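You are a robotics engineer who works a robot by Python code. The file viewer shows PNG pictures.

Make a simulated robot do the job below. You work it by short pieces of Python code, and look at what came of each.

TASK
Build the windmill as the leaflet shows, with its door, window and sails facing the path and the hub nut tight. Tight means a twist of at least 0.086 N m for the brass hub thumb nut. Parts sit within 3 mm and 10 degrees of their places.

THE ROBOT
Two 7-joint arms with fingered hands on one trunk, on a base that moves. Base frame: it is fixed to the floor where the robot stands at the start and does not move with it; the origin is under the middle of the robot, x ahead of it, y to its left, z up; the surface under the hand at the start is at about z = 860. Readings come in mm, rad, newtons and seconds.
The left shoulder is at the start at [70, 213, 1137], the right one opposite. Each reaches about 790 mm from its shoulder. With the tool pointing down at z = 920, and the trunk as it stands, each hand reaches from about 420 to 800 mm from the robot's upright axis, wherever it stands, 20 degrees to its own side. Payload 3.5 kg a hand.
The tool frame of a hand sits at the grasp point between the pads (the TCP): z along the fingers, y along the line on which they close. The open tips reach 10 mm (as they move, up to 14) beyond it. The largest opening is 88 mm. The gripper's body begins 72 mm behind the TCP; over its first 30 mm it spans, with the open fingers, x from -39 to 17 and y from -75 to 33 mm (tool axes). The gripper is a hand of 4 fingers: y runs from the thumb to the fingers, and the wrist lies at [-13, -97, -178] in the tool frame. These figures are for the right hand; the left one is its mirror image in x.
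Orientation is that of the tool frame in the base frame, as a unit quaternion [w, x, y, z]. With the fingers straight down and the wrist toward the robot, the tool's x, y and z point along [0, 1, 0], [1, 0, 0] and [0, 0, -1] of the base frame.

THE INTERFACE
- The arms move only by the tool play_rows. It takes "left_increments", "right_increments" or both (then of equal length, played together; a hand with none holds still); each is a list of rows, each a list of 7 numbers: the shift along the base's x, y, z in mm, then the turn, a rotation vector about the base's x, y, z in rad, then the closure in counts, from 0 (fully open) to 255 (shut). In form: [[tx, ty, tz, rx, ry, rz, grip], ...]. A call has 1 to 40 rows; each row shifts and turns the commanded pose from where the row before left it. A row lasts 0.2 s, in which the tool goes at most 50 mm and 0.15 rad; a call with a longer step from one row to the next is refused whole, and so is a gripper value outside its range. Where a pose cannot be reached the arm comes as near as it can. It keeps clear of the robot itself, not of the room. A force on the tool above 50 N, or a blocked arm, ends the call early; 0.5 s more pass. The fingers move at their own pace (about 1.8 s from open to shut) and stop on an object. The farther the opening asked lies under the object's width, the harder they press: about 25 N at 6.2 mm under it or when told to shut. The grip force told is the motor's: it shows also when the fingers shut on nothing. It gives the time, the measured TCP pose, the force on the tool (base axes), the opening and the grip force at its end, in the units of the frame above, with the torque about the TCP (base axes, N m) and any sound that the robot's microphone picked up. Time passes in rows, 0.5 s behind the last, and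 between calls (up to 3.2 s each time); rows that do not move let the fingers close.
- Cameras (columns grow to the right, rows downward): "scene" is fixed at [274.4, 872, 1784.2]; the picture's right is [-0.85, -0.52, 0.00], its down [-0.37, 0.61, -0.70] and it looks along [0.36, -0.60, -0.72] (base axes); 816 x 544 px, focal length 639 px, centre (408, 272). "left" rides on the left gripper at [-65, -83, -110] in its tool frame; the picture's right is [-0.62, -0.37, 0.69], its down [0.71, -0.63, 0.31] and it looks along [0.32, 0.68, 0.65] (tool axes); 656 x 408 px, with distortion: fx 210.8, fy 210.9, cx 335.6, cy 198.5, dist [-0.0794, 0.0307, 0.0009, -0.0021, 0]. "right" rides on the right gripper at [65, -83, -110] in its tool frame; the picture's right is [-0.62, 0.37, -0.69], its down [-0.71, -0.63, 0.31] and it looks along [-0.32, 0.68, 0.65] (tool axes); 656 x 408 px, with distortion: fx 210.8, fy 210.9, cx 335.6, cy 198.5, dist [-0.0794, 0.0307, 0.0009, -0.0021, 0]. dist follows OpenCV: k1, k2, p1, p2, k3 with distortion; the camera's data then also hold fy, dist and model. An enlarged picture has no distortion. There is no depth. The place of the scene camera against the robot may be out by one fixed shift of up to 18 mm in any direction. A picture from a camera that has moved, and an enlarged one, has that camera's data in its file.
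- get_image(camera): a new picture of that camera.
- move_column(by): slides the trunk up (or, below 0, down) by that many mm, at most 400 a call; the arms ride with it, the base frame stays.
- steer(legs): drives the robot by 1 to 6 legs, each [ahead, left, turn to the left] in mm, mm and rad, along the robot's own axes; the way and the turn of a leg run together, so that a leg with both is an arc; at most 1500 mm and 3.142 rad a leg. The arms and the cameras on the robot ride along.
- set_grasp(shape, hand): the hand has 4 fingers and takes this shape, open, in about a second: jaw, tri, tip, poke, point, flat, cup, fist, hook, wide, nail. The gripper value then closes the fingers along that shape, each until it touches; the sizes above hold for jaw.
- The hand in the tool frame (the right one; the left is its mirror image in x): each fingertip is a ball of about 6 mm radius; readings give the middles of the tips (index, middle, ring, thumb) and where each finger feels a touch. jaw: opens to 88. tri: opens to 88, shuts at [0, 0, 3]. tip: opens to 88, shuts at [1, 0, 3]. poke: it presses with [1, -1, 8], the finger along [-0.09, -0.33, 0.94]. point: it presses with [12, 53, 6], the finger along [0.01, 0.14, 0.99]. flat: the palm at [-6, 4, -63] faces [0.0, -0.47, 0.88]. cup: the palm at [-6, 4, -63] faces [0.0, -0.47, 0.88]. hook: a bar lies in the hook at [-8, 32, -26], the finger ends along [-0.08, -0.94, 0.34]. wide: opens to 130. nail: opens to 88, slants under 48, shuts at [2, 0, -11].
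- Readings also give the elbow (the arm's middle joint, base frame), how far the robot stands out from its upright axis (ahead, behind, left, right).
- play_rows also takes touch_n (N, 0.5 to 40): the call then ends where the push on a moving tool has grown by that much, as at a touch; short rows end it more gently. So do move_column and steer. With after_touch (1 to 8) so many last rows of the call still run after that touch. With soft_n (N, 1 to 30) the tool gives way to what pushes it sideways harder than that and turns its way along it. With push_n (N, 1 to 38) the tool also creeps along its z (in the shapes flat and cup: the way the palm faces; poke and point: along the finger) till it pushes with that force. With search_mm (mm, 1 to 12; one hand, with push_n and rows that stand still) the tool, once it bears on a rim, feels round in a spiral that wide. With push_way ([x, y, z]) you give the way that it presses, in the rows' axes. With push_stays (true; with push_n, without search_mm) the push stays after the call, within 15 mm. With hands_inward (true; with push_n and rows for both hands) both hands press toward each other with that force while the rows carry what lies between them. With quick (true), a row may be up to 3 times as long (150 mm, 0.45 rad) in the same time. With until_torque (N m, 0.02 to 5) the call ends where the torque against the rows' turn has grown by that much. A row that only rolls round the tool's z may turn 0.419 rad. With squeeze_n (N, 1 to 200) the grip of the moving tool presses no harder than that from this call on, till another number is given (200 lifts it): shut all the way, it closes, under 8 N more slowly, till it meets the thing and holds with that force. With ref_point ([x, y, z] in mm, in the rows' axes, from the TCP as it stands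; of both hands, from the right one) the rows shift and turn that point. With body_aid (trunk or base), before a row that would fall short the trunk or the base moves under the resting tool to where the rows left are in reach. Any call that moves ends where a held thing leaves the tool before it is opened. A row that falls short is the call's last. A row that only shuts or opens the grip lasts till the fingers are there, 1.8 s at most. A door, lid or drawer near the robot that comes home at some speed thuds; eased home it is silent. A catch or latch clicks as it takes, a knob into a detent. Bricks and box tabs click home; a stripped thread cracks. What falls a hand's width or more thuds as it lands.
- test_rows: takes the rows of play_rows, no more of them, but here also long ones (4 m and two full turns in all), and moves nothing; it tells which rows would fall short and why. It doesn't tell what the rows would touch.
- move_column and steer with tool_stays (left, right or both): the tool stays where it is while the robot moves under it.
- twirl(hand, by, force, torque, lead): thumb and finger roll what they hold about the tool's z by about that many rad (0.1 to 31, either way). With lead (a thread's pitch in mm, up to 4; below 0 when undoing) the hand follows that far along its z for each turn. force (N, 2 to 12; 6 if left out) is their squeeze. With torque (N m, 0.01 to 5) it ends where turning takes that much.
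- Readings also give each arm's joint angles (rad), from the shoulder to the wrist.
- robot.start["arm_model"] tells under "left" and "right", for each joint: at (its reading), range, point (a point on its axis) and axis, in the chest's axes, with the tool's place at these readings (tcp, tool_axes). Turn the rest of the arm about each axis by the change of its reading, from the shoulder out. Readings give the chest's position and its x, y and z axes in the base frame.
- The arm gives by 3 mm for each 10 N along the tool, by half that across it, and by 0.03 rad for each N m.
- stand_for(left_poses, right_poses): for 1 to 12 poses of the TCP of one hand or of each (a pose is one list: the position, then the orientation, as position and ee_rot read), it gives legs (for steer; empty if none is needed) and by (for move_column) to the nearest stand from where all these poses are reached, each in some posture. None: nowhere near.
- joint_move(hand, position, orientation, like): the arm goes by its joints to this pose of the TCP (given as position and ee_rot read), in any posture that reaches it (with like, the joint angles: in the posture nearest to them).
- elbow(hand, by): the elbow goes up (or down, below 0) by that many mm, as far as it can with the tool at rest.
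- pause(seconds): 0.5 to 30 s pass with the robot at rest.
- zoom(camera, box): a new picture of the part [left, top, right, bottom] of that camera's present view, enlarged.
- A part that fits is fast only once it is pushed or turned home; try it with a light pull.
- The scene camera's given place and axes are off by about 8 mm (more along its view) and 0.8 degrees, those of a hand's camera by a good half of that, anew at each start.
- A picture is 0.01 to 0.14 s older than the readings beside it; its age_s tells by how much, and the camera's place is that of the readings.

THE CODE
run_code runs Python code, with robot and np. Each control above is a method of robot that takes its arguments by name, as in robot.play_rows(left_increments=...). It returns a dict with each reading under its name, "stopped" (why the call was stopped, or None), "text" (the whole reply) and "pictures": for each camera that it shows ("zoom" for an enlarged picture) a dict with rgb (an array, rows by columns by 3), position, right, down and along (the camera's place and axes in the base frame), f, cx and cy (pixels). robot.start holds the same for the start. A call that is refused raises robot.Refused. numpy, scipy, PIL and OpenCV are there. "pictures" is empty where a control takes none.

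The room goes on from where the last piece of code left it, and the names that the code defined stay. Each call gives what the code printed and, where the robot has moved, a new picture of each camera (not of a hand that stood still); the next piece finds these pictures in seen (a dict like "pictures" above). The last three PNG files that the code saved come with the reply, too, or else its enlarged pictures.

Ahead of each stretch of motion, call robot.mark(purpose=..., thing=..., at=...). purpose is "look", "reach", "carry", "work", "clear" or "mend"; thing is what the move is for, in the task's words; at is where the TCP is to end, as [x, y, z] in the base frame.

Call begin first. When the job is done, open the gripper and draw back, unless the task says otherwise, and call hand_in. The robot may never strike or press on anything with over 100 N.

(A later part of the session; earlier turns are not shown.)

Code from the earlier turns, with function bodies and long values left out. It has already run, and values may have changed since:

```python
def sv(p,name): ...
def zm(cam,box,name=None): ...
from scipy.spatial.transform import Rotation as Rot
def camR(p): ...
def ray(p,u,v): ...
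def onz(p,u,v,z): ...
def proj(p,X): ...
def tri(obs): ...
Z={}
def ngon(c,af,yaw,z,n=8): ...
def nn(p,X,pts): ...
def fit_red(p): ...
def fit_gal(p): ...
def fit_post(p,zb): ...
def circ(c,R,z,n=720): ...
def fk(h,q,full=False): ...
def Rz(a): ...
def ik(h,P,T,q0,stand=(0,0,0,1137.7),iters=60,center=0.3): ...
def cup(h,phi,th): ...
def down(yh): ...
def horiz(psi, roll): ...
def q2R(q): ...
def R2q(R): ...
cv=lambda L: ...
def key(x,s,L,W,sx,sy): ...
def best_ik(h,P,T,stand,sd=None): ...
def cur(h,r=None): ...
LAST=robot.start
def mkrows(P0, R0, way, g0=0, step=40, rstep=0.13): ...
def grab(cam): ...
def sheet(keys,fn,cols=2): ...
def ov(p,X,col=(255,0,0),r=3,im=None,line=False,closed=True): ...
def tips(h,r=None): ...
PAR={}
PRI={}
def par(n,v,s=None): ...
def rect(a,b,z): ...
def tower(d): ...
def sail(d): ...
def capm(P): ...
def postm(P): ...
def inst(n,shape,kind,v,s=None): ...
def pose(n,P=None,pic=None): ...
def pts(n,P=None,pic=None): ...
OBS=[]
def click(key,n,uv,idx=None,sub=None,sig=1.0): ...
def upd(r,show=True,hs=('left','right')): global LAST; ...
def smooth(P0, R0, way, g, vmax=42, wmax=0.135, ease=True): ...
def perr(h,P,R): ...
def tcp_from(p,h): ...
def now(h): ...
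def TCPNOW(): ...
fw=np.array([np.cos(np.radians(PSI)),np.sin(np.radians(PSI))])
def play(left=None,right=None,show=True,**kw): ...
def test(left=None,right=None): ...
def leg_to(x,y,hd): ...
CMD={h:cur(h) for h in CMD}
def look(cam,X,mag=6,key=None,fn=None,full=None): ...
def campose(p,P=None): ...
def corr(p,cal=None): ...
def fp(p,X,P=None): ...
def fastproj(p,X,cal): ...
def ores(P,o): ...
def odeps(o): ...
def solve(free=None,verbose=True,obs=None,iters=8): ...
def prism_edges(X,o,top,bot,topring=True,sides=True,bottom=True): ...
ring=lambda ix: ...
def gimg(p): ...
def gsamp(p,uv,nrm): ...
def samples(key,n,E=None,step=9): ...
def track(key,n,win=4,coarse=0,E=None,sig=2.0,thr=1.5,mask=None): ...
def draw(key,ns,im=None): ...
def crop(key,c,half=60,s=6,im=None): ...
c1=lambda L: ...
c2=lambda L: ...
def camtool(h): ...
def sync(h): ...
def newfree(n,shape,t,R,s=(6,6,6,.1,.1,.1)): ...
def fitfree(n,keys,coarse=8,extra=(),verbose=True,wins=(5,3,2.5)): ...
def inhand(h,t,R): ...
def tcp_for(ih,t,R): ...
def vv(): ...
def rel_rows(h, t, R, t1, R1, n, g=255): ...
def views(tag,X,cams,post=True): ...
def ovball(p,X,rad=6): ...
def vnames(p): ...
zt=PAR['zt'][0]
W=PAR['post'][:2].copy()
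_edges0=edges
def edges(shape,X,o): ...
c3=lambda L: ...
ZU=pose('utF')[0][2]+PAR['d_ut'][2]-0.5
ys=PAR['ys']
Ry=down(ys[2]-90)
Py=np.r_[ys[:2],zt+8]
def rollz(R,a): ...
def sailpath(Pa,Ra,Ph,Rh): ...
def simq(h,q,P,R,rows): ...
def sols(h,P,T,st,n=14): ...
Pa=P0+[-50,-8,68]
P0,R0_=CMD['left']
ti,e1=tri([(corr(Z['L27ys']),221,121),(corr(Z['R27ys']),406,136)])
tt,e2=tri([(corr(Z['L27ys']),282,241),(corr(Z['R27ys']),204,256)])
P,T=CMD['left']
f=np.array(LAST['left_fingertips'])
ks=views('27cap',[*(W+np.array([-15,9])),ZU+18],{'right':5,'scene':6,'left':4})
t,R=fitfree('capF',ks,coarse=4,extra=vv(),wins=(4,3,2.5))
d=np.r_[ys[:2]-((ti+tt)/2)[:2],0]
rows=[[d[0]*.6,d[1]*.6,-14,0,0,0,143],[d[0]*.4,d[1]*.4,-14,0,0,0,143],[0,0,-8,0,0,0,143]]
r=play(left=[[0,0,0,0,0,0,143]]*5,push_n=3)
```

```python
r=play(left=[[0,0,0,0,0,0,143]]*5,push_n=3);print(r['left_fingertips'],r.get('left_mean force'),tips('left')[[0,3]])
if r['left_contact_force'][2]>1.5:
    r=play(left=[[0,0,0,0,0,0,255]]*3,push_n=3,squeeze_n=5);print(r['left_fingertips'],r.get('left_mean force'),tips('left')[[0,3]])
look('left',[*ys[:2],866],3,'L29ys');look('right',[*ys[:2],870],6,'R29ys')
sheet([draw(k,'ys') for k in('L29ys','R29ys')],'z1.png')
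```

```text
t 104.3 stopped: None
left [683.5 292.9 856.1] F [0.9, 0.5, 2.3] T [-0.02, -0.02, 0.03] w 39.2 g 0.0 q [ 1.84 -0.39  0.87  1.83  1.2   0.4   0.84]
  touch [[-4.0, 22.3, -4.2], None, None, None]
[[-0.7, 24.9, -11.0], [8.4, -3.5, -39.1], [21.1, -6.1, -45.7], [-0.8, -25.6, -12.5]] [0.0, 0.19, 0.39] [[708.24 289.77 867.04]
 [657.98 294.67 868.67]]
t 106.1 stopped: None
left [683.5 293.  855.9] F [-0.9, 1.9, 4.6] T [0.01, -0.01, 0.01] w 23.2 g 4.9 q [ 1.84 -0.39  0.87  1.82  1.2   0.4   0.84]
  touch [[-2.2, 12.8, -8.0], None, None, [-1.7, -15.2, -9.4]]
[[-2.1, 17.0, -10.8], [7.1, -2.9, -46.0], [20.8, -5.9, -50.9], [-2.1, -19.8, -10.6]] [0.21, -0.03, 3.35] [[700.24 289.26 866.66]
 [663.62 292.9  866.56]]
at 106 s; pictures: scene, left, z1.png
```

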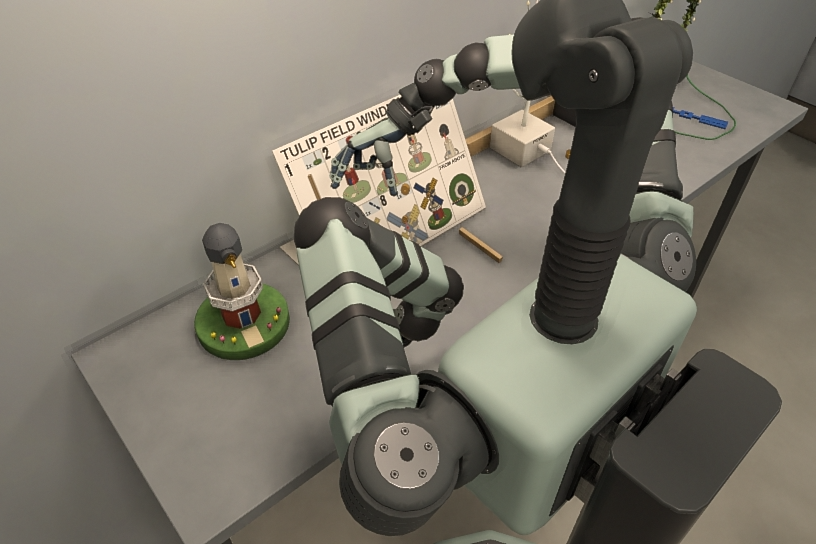

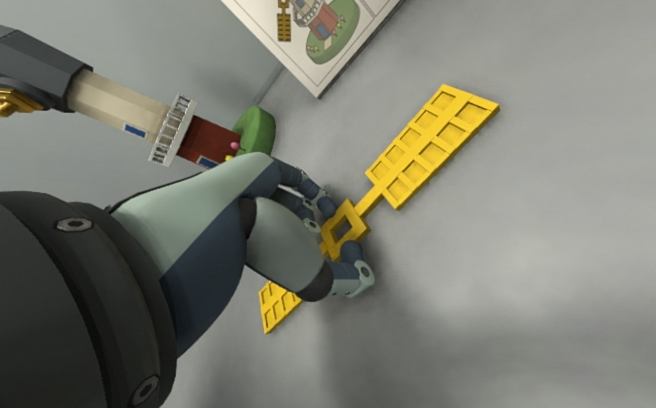

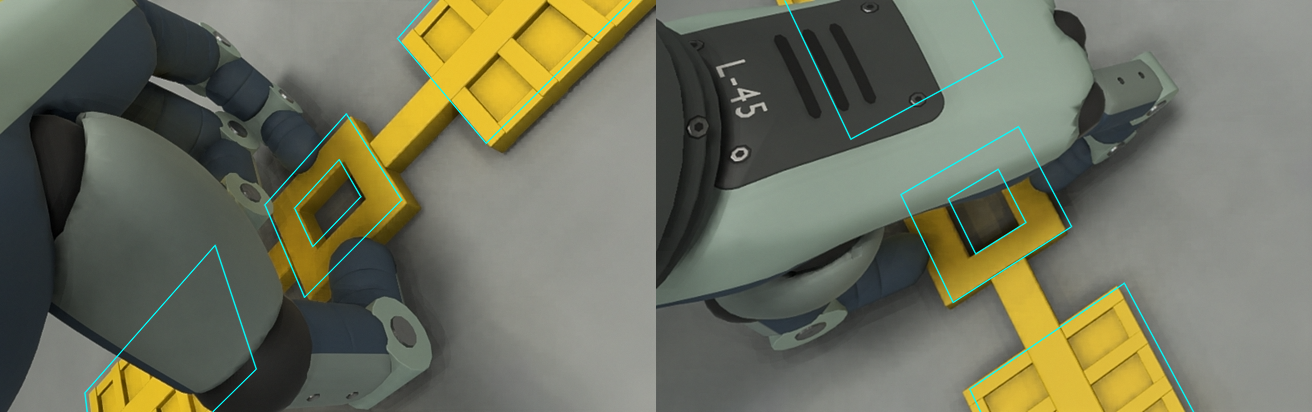

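```python
robot.mark(purpose='carry',thing='yellow sail',at=list(map(float,np.r_[W-fw*36,1062.5])))
r=play(left=[[0,0,5,0,0,0,255]]+[[0,0,8,0,0,0,255]]*4);print(r['left_fingertips'])
t,R=pose('ys');newfree('ys30','ys',t+[-1.5,0,36.5],R)
look('left',t+[0,0,40],1.7,'L30ys');look('right',t+[0,0,40],3.2,'R30ys')
t,R=fitfree('ys30',['L30ys','R30ys'],coarse=8,wins=(7,4,3,2.5))
sync('left');IH=inhand('left',t,R);print(IH[0],IH[1])
look('left',t+[0,0,3],4,'tmp')
sheet([draw(k,'ys30') for k in('L30ys','R30ys')]+[Z['tmp']['rgb']],'z1.png')
```

```text
t 107.5 stopped: None
left [682.8 292.4 892. ] F [0.0, -0.5, -0.9] T [-0.02, 0.01, -0.01] w 22.1 g 4.5 q [ 1.92 -0.33  0.97  1.9   1.26  0.35  0.84]
  err left [0.7 0.6 0.9] [-0.01 -0.16  0.  ]
  touch [[0.7, 13.3, -6.8], None, None, [0.4, -15.6, -5.7]]
[[-1.3, 16.7, -9.9], [7.0, -1.9, -48.1], [21.6, -3.9, -53.9], [-2.1, -19.8, -10.6]]
ys30 [(75, 117), (88, 127)] {'L30ys': 0.9, 'R30ys': 1.4} sd [0.11 0.14 0.19] [0.48 0.48 0.08]
  at [679.72 289.74 895.46] yaw 83.61 tilt [ 0.77 -0.95]
[-2.57 -2.58 -3.72] [[ 1.    0.01 -0.02]
 [ 0.01 -1.    0.01]
 [-0.02 -0.01 -1.  ]]
at 107 s; pictures: scene, left, z1.png
```

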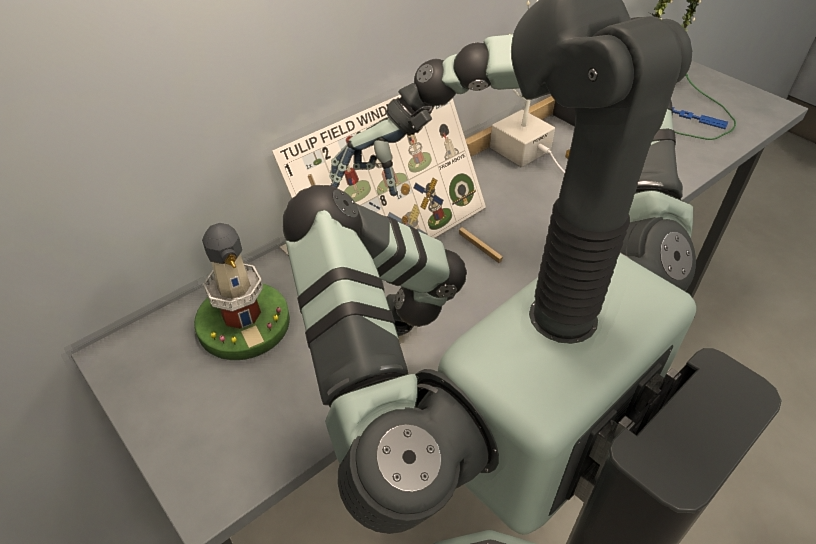

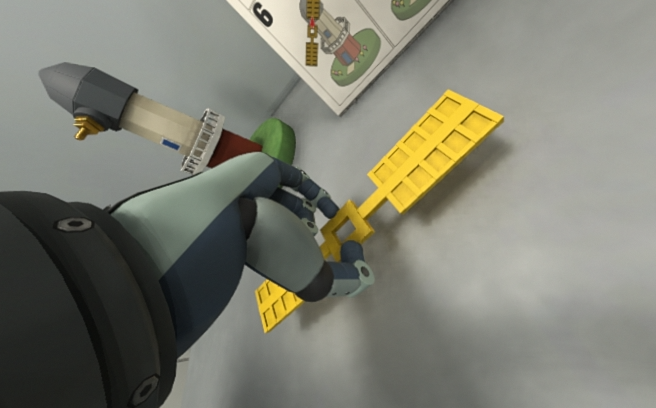

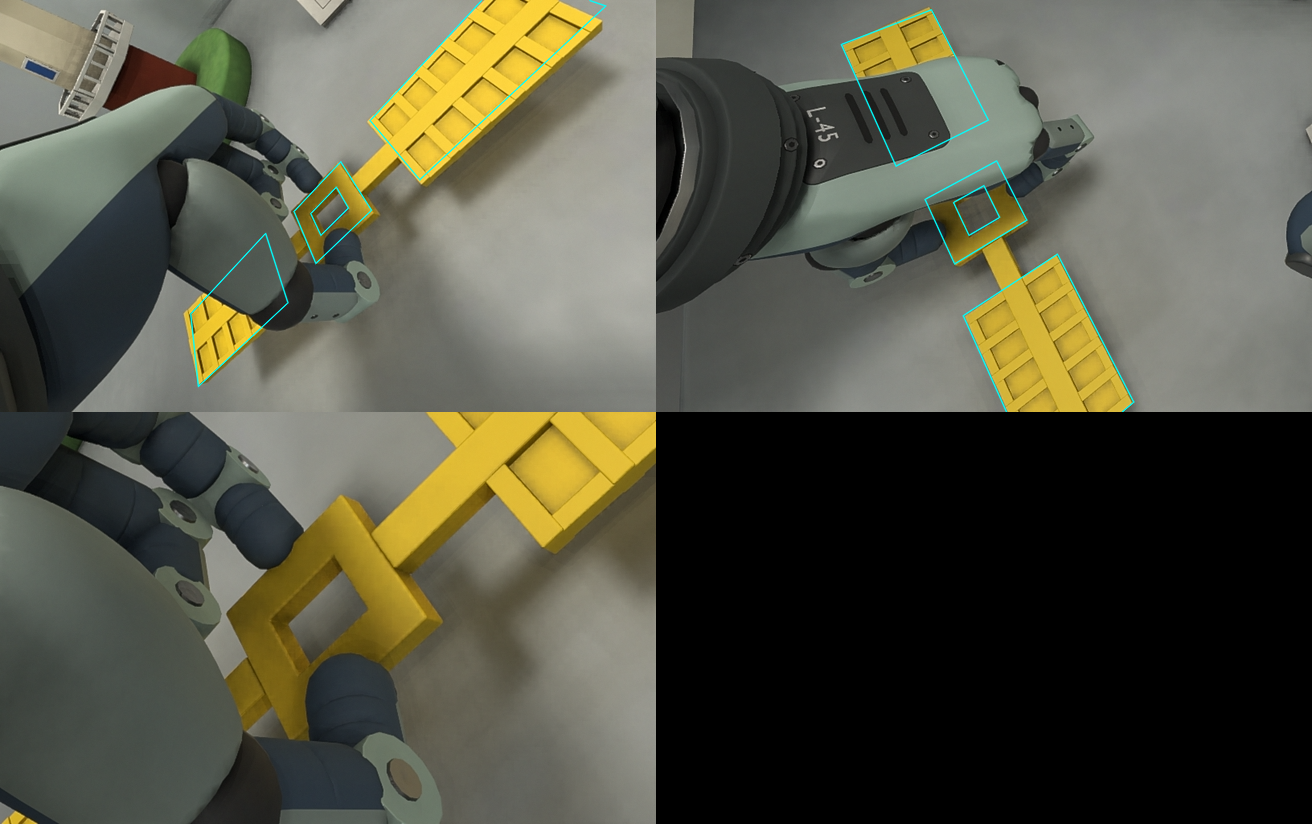

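```python
click('L30ys','ys30',[(602,21),(368,121),(422,181),(340,163),(379,212),(184,314),(199,385)],sub=range(16))
solve(free=['ys30'],verbose=False);OBS[:]=[o for o in OBS if not(o[1]=='ys30' and len(o)==5)]
t,R=fitfree('ys30',['L30ys','R30ys'],coarse=0,extra=vv(),wins=(4,3,2.5))
IH=inhand('left',t,R);print(IH[0],IH[1])
sheet([draw(k,'ys30') for k in('L30ys','R30ys')],'z1.png')
tc,Rcap=pose('capF');kd=PAR['d_key']
def axle(s): return tc+Rcap@np.array([s,0,kd[0]])
c_=np.sqrt(.5);U=Rcap@[0,c_,c_];A=Rcap[:,0]
def sailR(xdir): return np.array([xdir,np.cross(A,xdir),A]).T
for sg in (1,-1):
    Ph,Rh=tcp_for(IH,axle(68),sailR(U*sg));print(sg,Ph,Rh[:,1],Rh[:,2])
    if Rh[2,1]<0: RS=sailR(U*sg)
Ph,Rh=tcp_for(IH,axle(68),RS)
x,y,h_=LAST['robot x, y, heading'];st=(x,y,np.degrees(h_),LAST['chest position'][2])
def wfk(h,q):
    p,T=fk(h,q);Rs=Rz(st[2]);return Rs@p+[st[0],st[1],st[3]],Rs@T
qa=np.array(LAST['left_joint angles']);qb=ik('left',Ph+A*25,Rh,[1.81,0.95,1.08,2.05,0.14,0.3,2.61],st)[0];print(qb)
for s in np.linspace(0,1,9):
    P,T=wfk('left',qa+(qb-qa)*s);print(round(s,2),P.round(),'z',T[:,2],'y',T[:,1],'tips',(P+T[:,0]*105).round(),(P-T[:,0]*105).round())
```

```text
ys30 [(93, 121), (90, 127)] {'L30ys': 0.4, 'R30ys': 0.5} sd [0.68 0.67 0.73] [0.53 0.5  0.12]
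  at [680.6  290.4  894.38] yaw 83.52 tilt [-6.08 -1.47]
[-1.82 -1.76 -2.65] [[ 1.    0.02 -0.04]
 [ 0.01 -0.99 -0.11]
 [-0.04  0.11 -0.99]]
1 [ 874.54  393.26 1062.61] [-0.26 -0.68 -0.69] [ 0.92 -0.4   0.05]
-1 [ 876.74  397.17 1062.16] [0.44 0.57 0.69] [ 0.81 -0.58 -0.05]
[1.53 1.09 1.36 2.26 0.17 0.57 2.51]
0.0 [680. 293. 893.] z [ 0. -0. -1.] y [ 0.99 -0.1   0.  ] tips [691. 397. 893.] [670. 188. 894.]
0.12 [672. 279. 892.] z [-0.16 -0.3  -0.94] y [ 0.97  0.14 -0.21] tips [652. 378. 864.] [693. 180. 920.]
0.25 [674. 266. 903.] z [-0.2  -0.59 -0.78] y [ 0.83  0.32 -0.46] tips [619. 344. 859.] [729. 188. 947.]
0.38 [688. 258. 925.] z [-0.12 -0.81 -0.57] y [ 0.6  0.4 -0.7] tips [604. 303. 879.] [771. 213. 970.]
0.5 [713. 261. 952.] z [ 0.06 -0.93 -0.35] y [ 0.31  0.35 -0.88] tips [613. 267. 919.] [812. 255. 984.]
0.62 [746. 276. 981.] z [ 0.3  -0.94 -0.16] y [ 0.03  0.18 -0.98] tips [646. 245. 972.] [846. 306. 990.]
0.75 [ 784.  306. 1010.] z [ 0.55 -0.83 -0.02] y [-0.18 -0.09 -0.98] tips [ 698.  248. 1030.] [869. 363. 989.]
0.88 [ 821.  350. 1037.] z [ 0.77 -0.64  0.04] y [-0.28 -0.39 -0.88] tips [ 760.  280. 1087.] [882. 419. 987.]
1.0 [ 853.  406. 1063.] z [ 0.92 -0.4   0.05] y [-0.26 -0.68 -0.69] tips [ 821.  340. 1138.] [885. 471. 987.]
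at 107 s; pictures: z1.png
```

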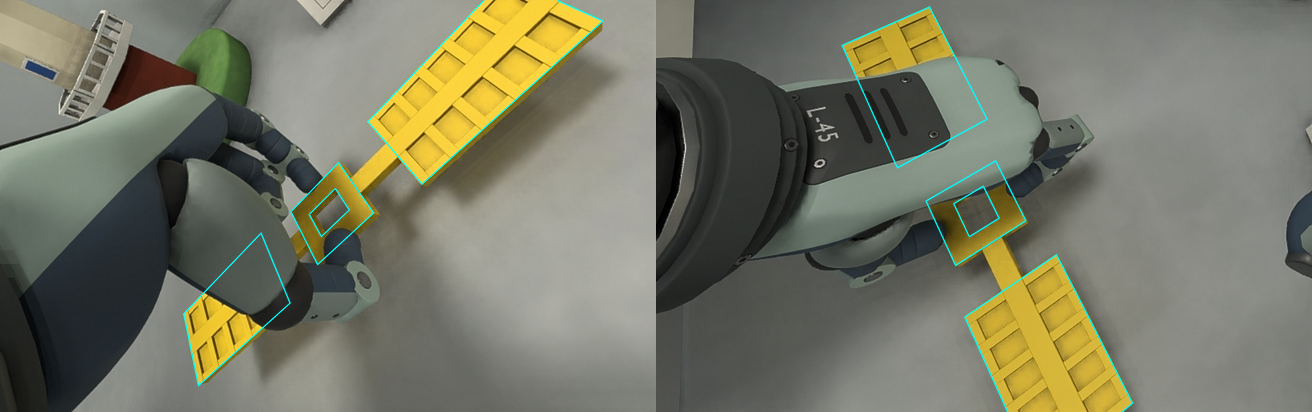

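```python
Ss=[0.12,0.25,0.38,0.5,0.62,0.75,0.88,1.0]
Pp=[(683,298,945),(690,308,975),(700,322,1000),(718,340,1022),(742,360,1040),(772,382,1053),(810,400,1060),Ph+A*25]
P0,R0_=CMD['left']
way=[(P0+[0,0,22],R0_)]+[(np.array(p,float),wfk('left',qa+(qb-qa)*s)[1] if s<1 else Rh) for p,s in zip(Pp,Ss)]+[(Ph,Rh)]
rows=smooth(P0,R0_,way,255,vmax=28,wmax=0.125);test(left=rows)
o=simq('left',qa,P0,R0_,rows)
for P,R,q,e,m,Wp in o[::3]+o[-1:]:
    tp=[P+R[:,0]*a for a in (105,-105)]
    print(P.round(),q,round(e,1),round(m,2),'tips',tp[0].round(),tp[1].round(),'dW',[int(np.linalg.norm(a[:2]-W)) for a in tp])
```

```text
left 31 every row is in reach
[683. 292. 908.] [ 1.99 -0.33  0.98  1.92  1.23  0.3   0.84] 0.0 0.07 tips [693. 397. 908.] [672. 188. 909.] dW [241, 314]
[683. 296. 940.] [ 2.08 -0.14  1.01  2.05  1.08  0.25  1.02] 0.0 0.26 tips [670. 398. 917.] [696. 195. 962.] dW [264, 290]
[687. 304. 964.] [2.11 0.07 1.03 2.14 0.96 0.24 1.2 ] 0.0 0.37 tips [645. 392. 925.] [ 728.  216. 1003.] dW [288, 251]
[694. 313. 986.] [2.1  0.28 1.05 2.22 0.87 0.25 1.38] 0.0 0.29 tips [625. 378. 939.] [ 762.  248. 1032.] dW [307, 205]
[ 703.  326. 1005.] [2.06 0.49 1.08 2.29 0.81 0.27 1.56] 0.0 0.22 tips [614. 361. 962.] [ 792.  290. 1048.] dW [317, 158]
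[ 720.  342. 1024.] [2.   0.69 1.13 2.34 0.75 0.29 1.72] 0.0 0.17 tips [619. 345. 992.] [ 820.  338. 1055.] dW [313, 114]
[ 741.  359. 1039.] [1.93 0.87 1.17 2.37 0.67 0.32 1.89] 0.0 0.14 tips [ 640.  331. 1028.] [ 841.  386. 1051.] dW [293, 93]
[ 764.  377. 1051.] [1.85 1.01 1.21 2.39 0.56 0.37 2.07] 0.0 0.12 tips [ 674.  325. 1064.] [ 855.  429. 1038.] dW [260, 101]
[ 794.  394. 1058.] [1.76 1.1  1.23 2.37 0.41 0.43 2.23] 0.0 0.14 tips [ 723.  328. 1097.] [ 865.  461. 1019.] dW [212, 118]
[ 828.  404. 1062.] [1.63 1.11 1.28 2.32 0.24 0.52 2.41] 0.0 0.19 tips [ 782.  335. 1126.] [875. 473. 998.] dW [153, 123]
[ 875.  393. 1063.] [1.48 1.03 1.45 2.17 0.22 0.54 2.52] 0.0 0.35 tips [ 842.  328. 1138.] [907. 458. 987.] dW [96, 98]
[ 875.  393. 1063.] [1.48 1.03 1.45 2.17 0.22 0.54 2.52] 0.0 0.35 tips [ 842.  328. 1138.] [907. 458. 987.] dW [96, 98]
at 107 s; pictures: scene
```

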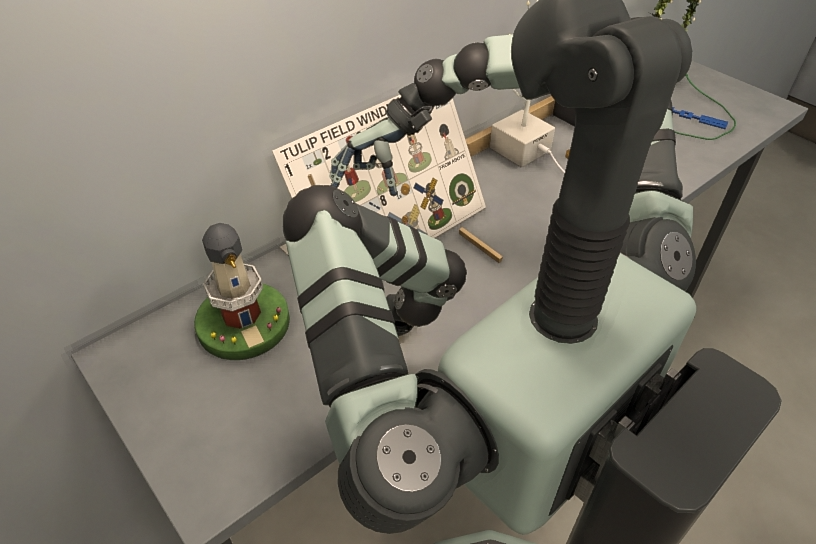

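```python
r=play(left=rows);print(r['left_fingertips'])
P,T=CMD['left'];newfree('ys31','ys',P+T@IH[0],T@IH[1],s=(6,6,6,.2,.2,.2))
look('left',axle(60),1.5,'L31ys');look('left',axle(58),4,'L31hub');look('right',axle(60),2.0,'R31ys');look('right',axle(50),5,'R31hub');look('scene',axle(60),4,'S31ys')
sheet([draw(k,['ys31','capF']) for k in('L31ys','L31hub','R31ys','R31hub')],'z1.png')
```

```text
t 114.7 stopped: None
left [ 877.4  392.8 1061.5] F [0.2, 0.2, -0.4] T [0.04, -0.03, -0.01] w 22.3 g 4.9 q [1.55 1.02 1.37 2.17 0.18 0.54 2.53]
  err left [-2.86  0.46  1.11] [0.21 0.09 0.14]
  touch [[0.2, 12.9, -7.5], None, None, [1.5, -15.3, -5.1]]
[[-1.3, 16.7, -9.9], [7.0, -1.9, -48.1], [21.6, -3.9, -53.9], [-2.1, -19.8, -10.6]]
at 115 s; pictures: scene, left, z1.png
```

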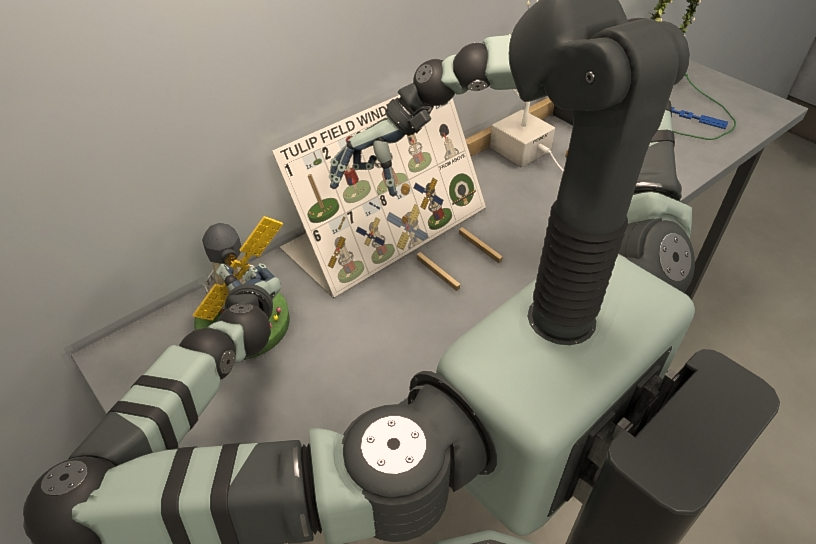

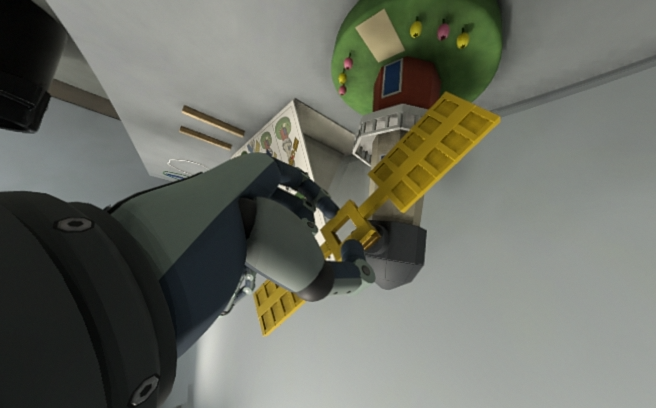

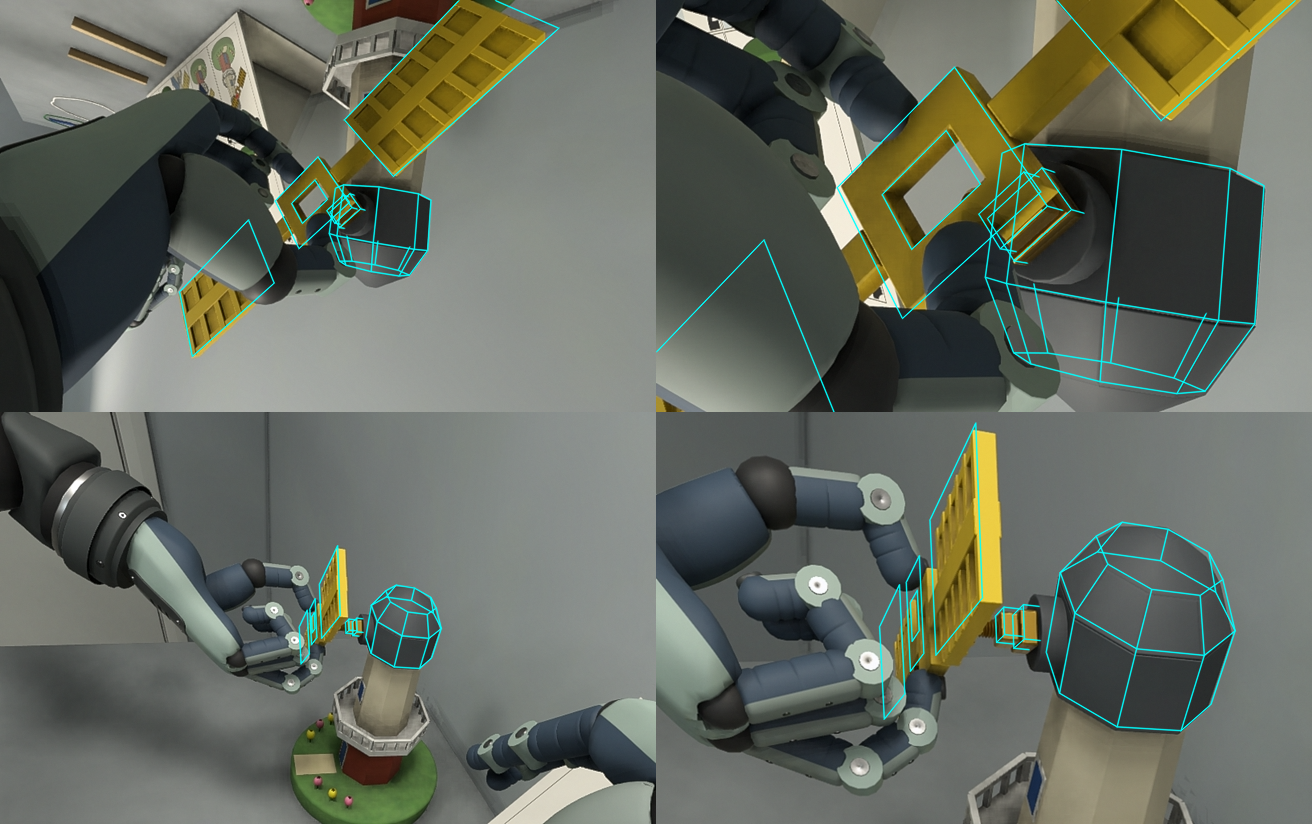

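```python
look('left',[*W,905],2.5,'L31post');look('scene',axle(55),6,'S31hub')
track('L31hub','capF',3,coarse=4,mask=lambda m:m[:,0]>420);track('R31hub','capF',3,coarse=3,mask=lambda m:m[:,0]>350);track('L31post','post',3,coarse=5,E=ring([8,9,10,11]));track('R31ys','post',2.5,coarse=2,E=ring([8,9,10,11]));track('L31post','redF',3,coarse=4)
solve(free=vv(),verbose=False);print([(n,PAR[n][:3]) for n in vv()])
t,R=fitfree('ys31',['L31ys','L31hub','S31ys','S31hub'],coarse=8,extra=vv(),wins=(7,4,3))
t,R=fitfree('ys31',['L31ys','L31hub','S31ys','S31hub','R31hub'],coarse=0,extra=vv(),wins=(3,2.5))
def report(t,R,RS,s0):
    Rc_=np.array([A,Rcap[:,1],Rcap[:,2]]);d=t-axle(0);dd=Rc_@d
    print('along',round(dd[0],2),'side',round(dd[1],2),'up',round(dd[2],2),'rot err (along,side,up) deg',Rc_@np.degrees(Rot.from_matrix(R@RS.T).as_rotvec()))
report(t,R,RS,0)
sheet([draw(k,['ys31','capF']) for k in('L31hub','R31hub','S31ys','S31hub')],'z1.png')
```

```text
[('v_left40', array([ 0.48, -0.28,  0.46])), ('v_right40', array([ 0.22, -0.73, -0.28]))]
ys31 [(94, 116), (79, 124), (106, 130), (102, 142)] {'L31ys': 0.8, 'L31hub': 1.1, 'S31ys': 0.7, 'S31hub': 0.8} sd [0.08 0.11 0.09] [0.21 0.16 0.21]
  at [ 874.78  394.16 1061.2 ] yaw -121.94 tilt [-49.56  28.69]
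ys31 [(93, 115), (83, 124), (107, 130), (104, 144), (84, 116)] {'L31ys': 0.6, 'L31hub': 1.1, 'S31ys': 0.5, 'S31hub': 0.8, 'R31hub': 0.9} sd [0.07 0.09 0.08] [0.16 0.13 0.17]
  at [ 874.85  394.02 1061.07] yaw -122.1 tilt [-49.47  28.85]
along 65.22 side 1.42 up -1.32 rot err (along,side,up) deg [ 1.56  1.61 -0.92]
at 115 s; pictures: z1.png
```

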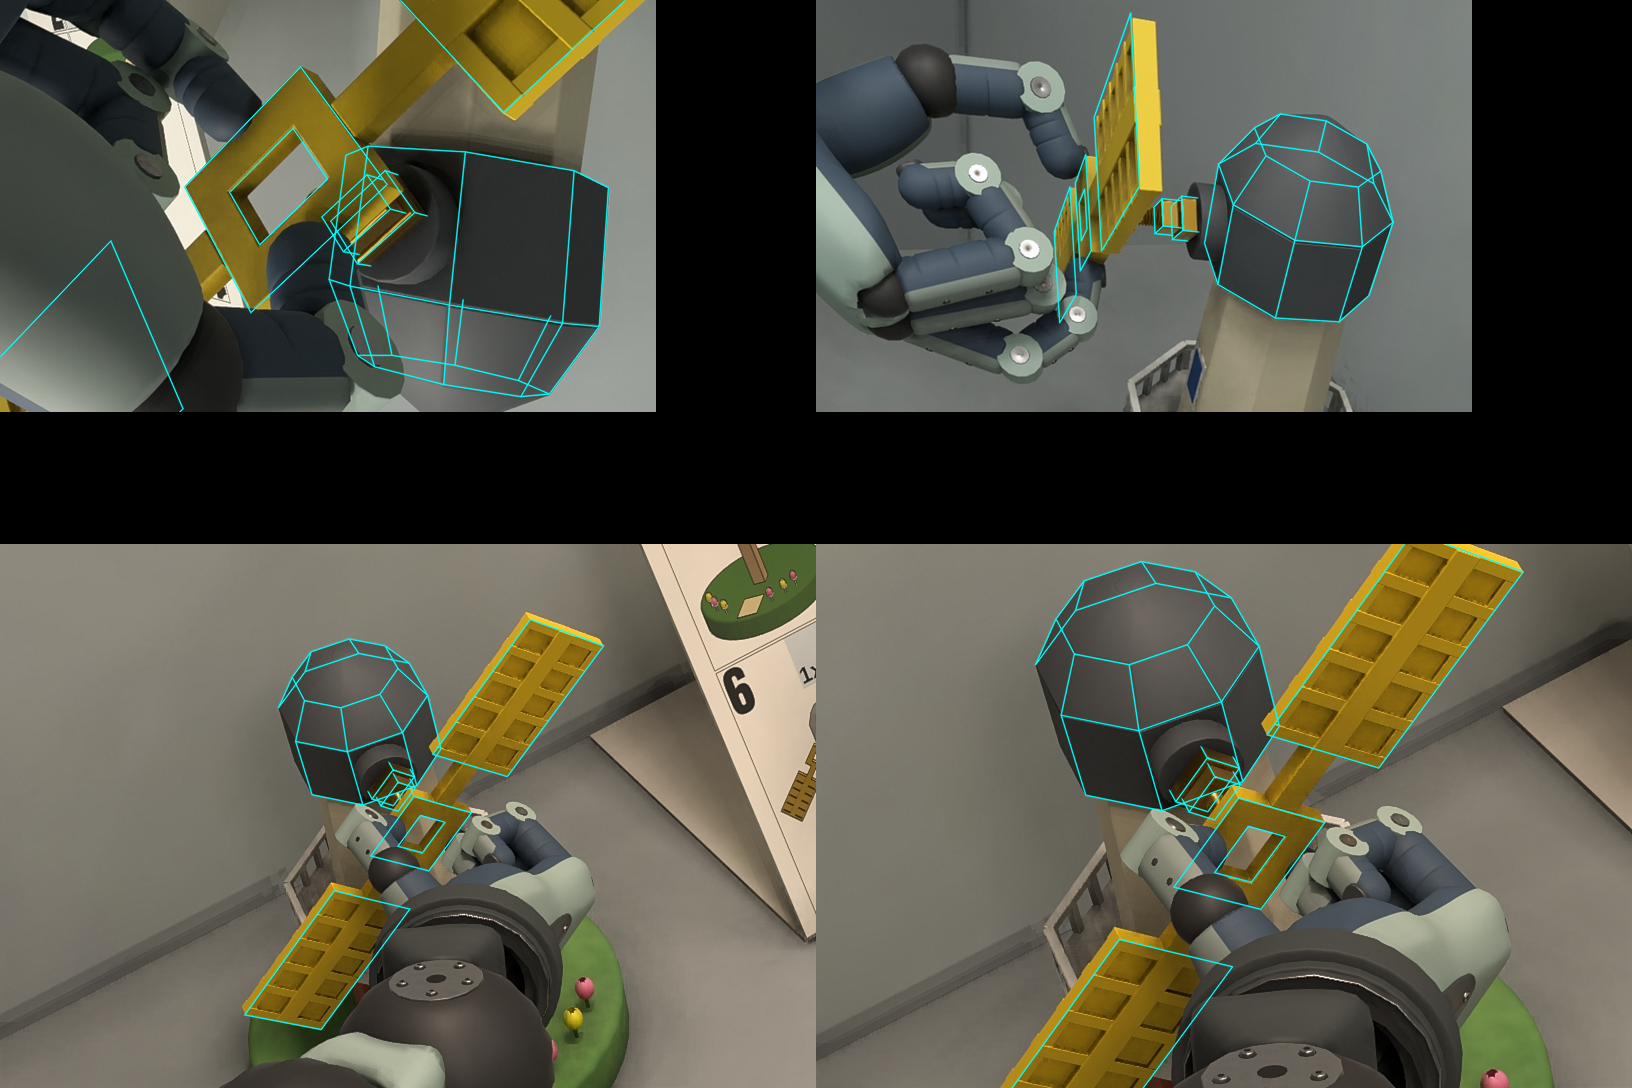

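```python
r1,_=rel_rows('left',t,R,axle(58),RS,2)
rows=r1+[[*(-A*4.8),0,0,0,255]]*3
r=play(left=rows,touch_n=2.5)
def meas_sail(tag,shape,t0,RS,h,s=50):
    n=shape+tag;newfree(n,shape,t0,RS,s=(4,4,4,.1,.1,.1));o='right' if h=='left' else 'left'
    look(h,axle(s),1.5,'H%ss'%tag);look(h,axle(s),4,'H%sh'%tag);look(o,axle(s-5),5,'O%sh'%tag);look('scene',axle(s),4,'S%ss'%tag);look('scene',axle(s),6,'S%sh'%tag)
    look(h,[*W,905],2.5,'H%sp'%tag);look(o,[*W,930],3.5,'O%sp'%tag)
    capE=lambda k:[e for e in _edges0('cap',pts('capF'),campose(Z[k])[0])]
    for k in('H%sh'%tag,'O%sh'%tag): track(k,'capF',3,coarse=3,E=capE(k))
    for k in('H%sp'%tag,'O%sp'%tag):
        try: track(k,'post',3,coarse=4,E=ring([8,9,10,11]));track(k,'redF',3,coarse=3)
        except Exception as e: print(k,e)
    solve(free=vv(),verbose=False)
    ks=['H%ss'%tag,'H%sh'%tag,'S%ss'%tag,'S%sh'%tag]
    fitfree(n,ks,coarse=8,extra=vv(),wins=(7,4,3),verbose=False)
    t,R=fitfree(n,ks+['O%sh'%tag],coarse=0,extra=vv(),wins=(3,2.5));report(t,R,RS,0)
    sheet([draw(k,[n,'capF']) for k in('H%sh'%tag,'O%sh'%tag,'S%sh'%tag)]+[Z['S%sh'%tag]['rgb']],'z1.png');return t,R
t,R=meas_sail('32','ys',axle(43.6),RS,'left')
```

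```text
t 116.1 stopped: None
left [ 896.8  384.4 1063.7] F [0.2, 0.0, -0.1] T [-0.01, -0.03, -0.01] w 22.2 g 5.1 q [1.59 0.95 1.38 2.09 0.28 0.52 2.61]
  err left [-2.69 -0.55  0.23] [ 0.3  -0.26  0.08]
  touch [[-0.3, 13.2, -6.8], None, None, [1.8, -15.2, -5.0]]
ys32 [(77, 119), (79, 128), (92, 130), (78, 141), (74, 118)] {'H32s': 1.1, 'H32h': 1.0, 'S32s': 1.5, 'S32h': 1.5, 'O32h': 1.2} sd [0.07 0.09 0.07] [0.2  0.15 0.21]
  at [ 893.74  384.48 1063.41] yaw -119.67 tilt [-49.36  29.08]
along 44.08 side 0.49 up 0.99 rot err (along,side,up) deg [-0.14 -0.94 -1.13]
at 116 s; pictures: scene, left, z1.png
```

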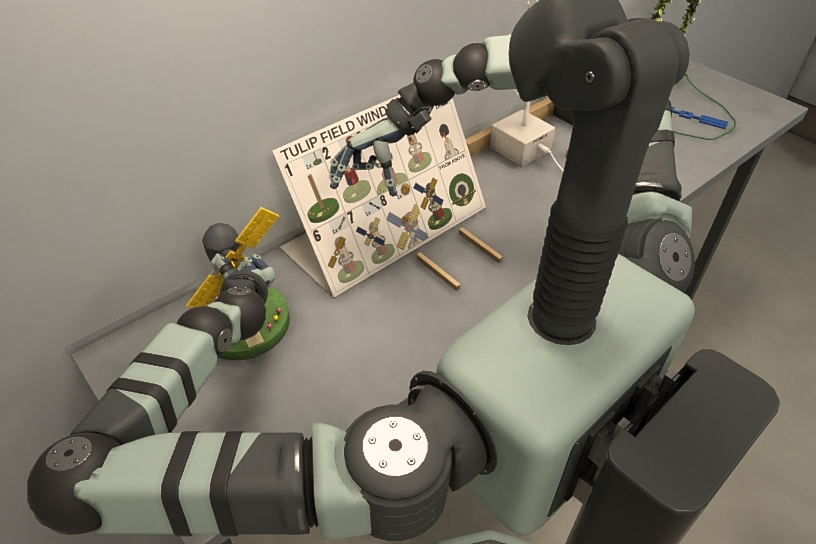

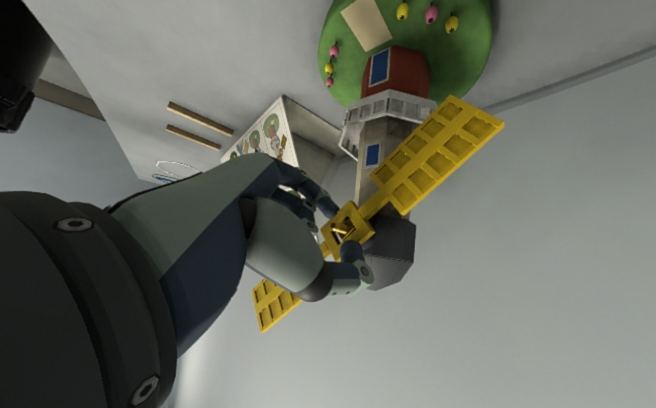

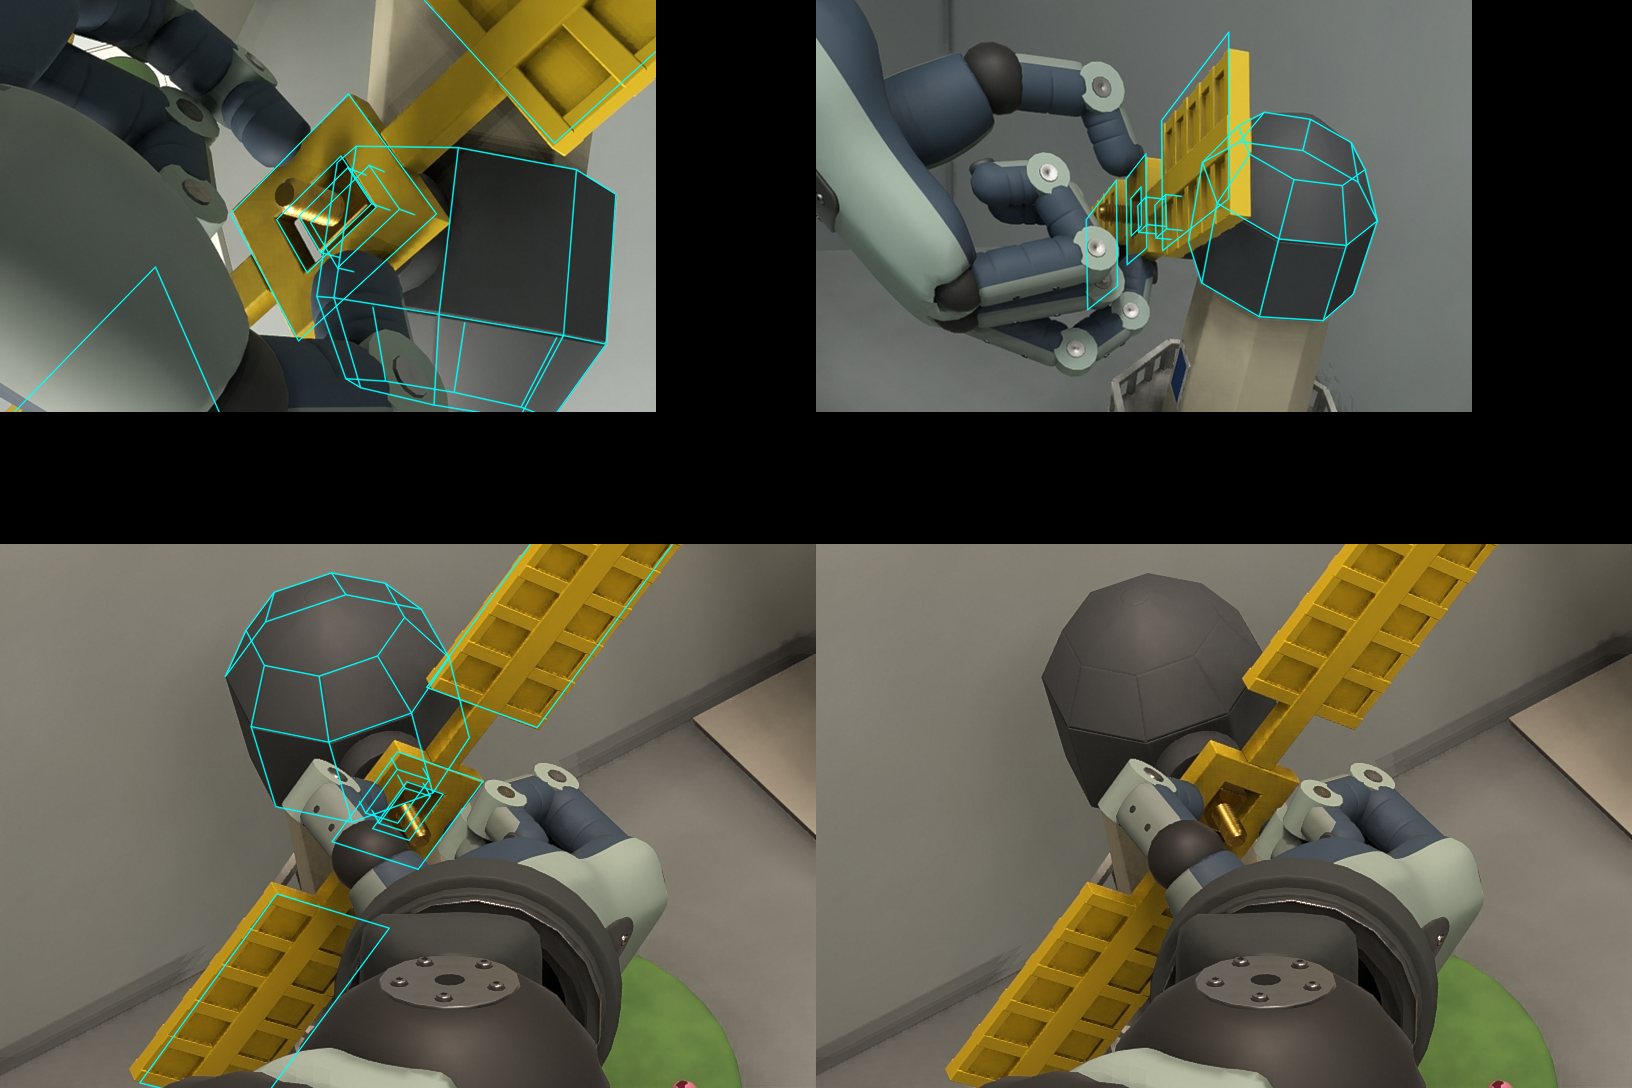

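```python
sv(Z['H32s']['rgb'],'z1.png');sv(Z['S32s']['rgb'],'z2.png');sv(Z['O32h']['rgb'],'z3.png')
```

```text
at 116 s; pictures: z1.png, z2.png, z3.png
```

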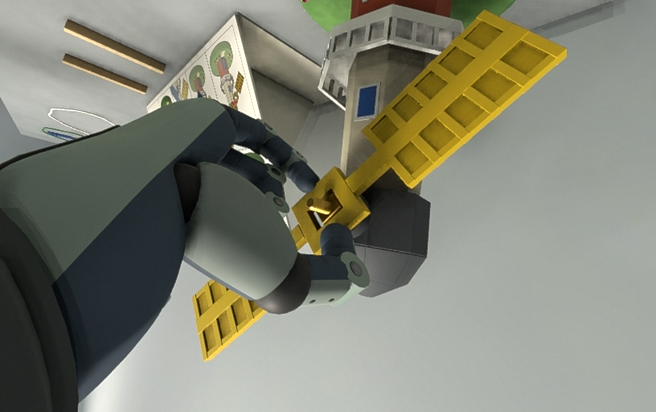

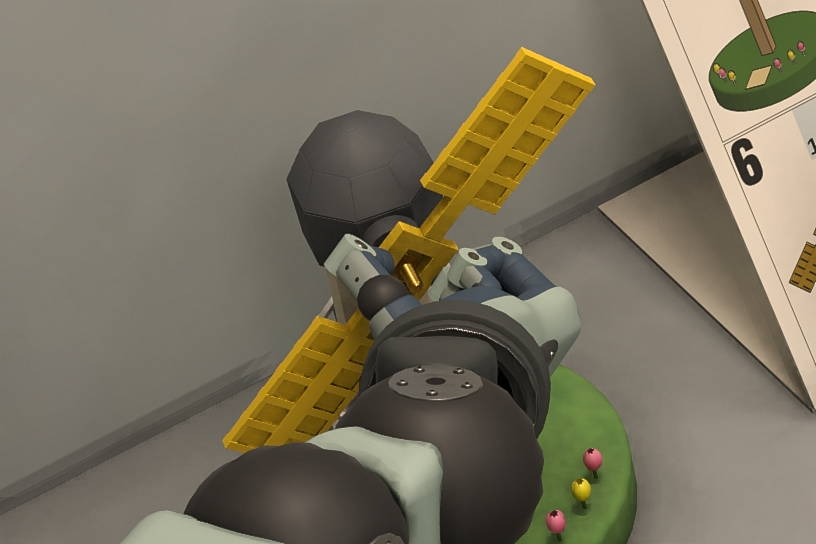

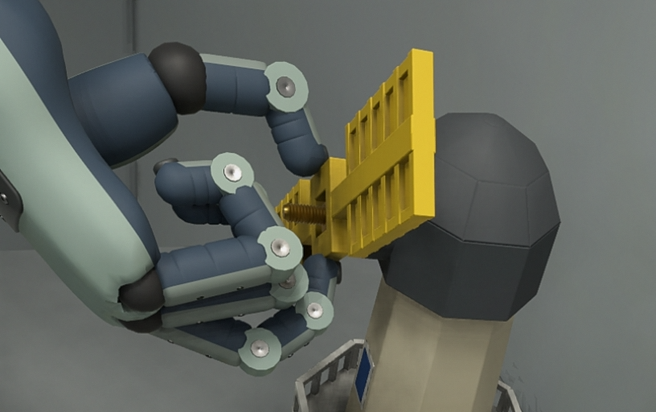

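```python
OBS[:]=[o for o in OBS if o[1]!='ys32'];PRI['ys32']=(PAR['ys32'].copy(),np.array([8,8,8,.3,.3,.3]))
print(click('H32s','ys32',[(485,10),(562,55),(363,130),(410,188),(336,166),(193,298),(205,360)],sub=range(16)))
print(click('S32s','ys32',[(525,54),(595,84),(423,186),(497,214),(226,448),(319,322)],sub=range(16)))
print(click('O32h','ys32',[(413,49),(415,214),(346,124),(349,257)],sub=range(8,16)))
solve(free=['ys32']+vv(),verbose=['ys32']);OBS[:]=[o for o in OBS if o[1]!='ys32']
t,R=fitfree('ys32',['H32s','H32h','S32s','S32h','O32h'],coarse=0,extra=vv(),wins=(3,2.5));report(t,R,RS,0)
print('in sail axes (long,across,normal)',RS.T@np.degrees(Rot.from_matrix(R@RS.T).as_rotvec()),RS.T@(t-axle(0)))
sheet([draw(k,['ys32']) for k in('H32h','O32h','S32h','H32s')],'z1.png')
```

```text
[10, 9, 14, 13, 2, 11, 8]
[8, 11, 12, 15, 9, 13]
[8, 11, 12, 15]
{'H32h:capF': 0.8, 'O32h:capF': 0.9, 'H32p:post': 0.2, 'H32p:redF': 0.9, 'O32p:post': 0.6, 'O32p:redF': 1.0, 'H32s:ys32': 1.2, 'S32s:ys32': 0.8, 'O32h:ys32': 0.6}
ys32 [ 894.38  383.76 1062.9     0.24   -1.65   -1.03] +- [0.18 0.16 0.17 0.   0.   0.  ]
ys32 [(90, 117), (83, 129), (99, 130), (99, 140), (85, 115)] {'H32s': 0.5, 'H32h': 1.0, 'S32s': 0.7, 'S32h': 0.6, 'O32h': 0.9} sd [0.06 0.08 0.07] [0.17 0.13 0.17]
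  at [ 893.88  384.14 1063.14] yaw -119.87 tilt [-49.87  28.2 ]
along 43.78 side 0.71 up 0.71 rot err (along,side,up) deg [-1.56  0.29 -0.12]
in sail axes (long,across,normal) [ 0.12 -0.29 -1.56] [ 1.01  0.   43.78]
at 116 s; pictures: z1.png
```

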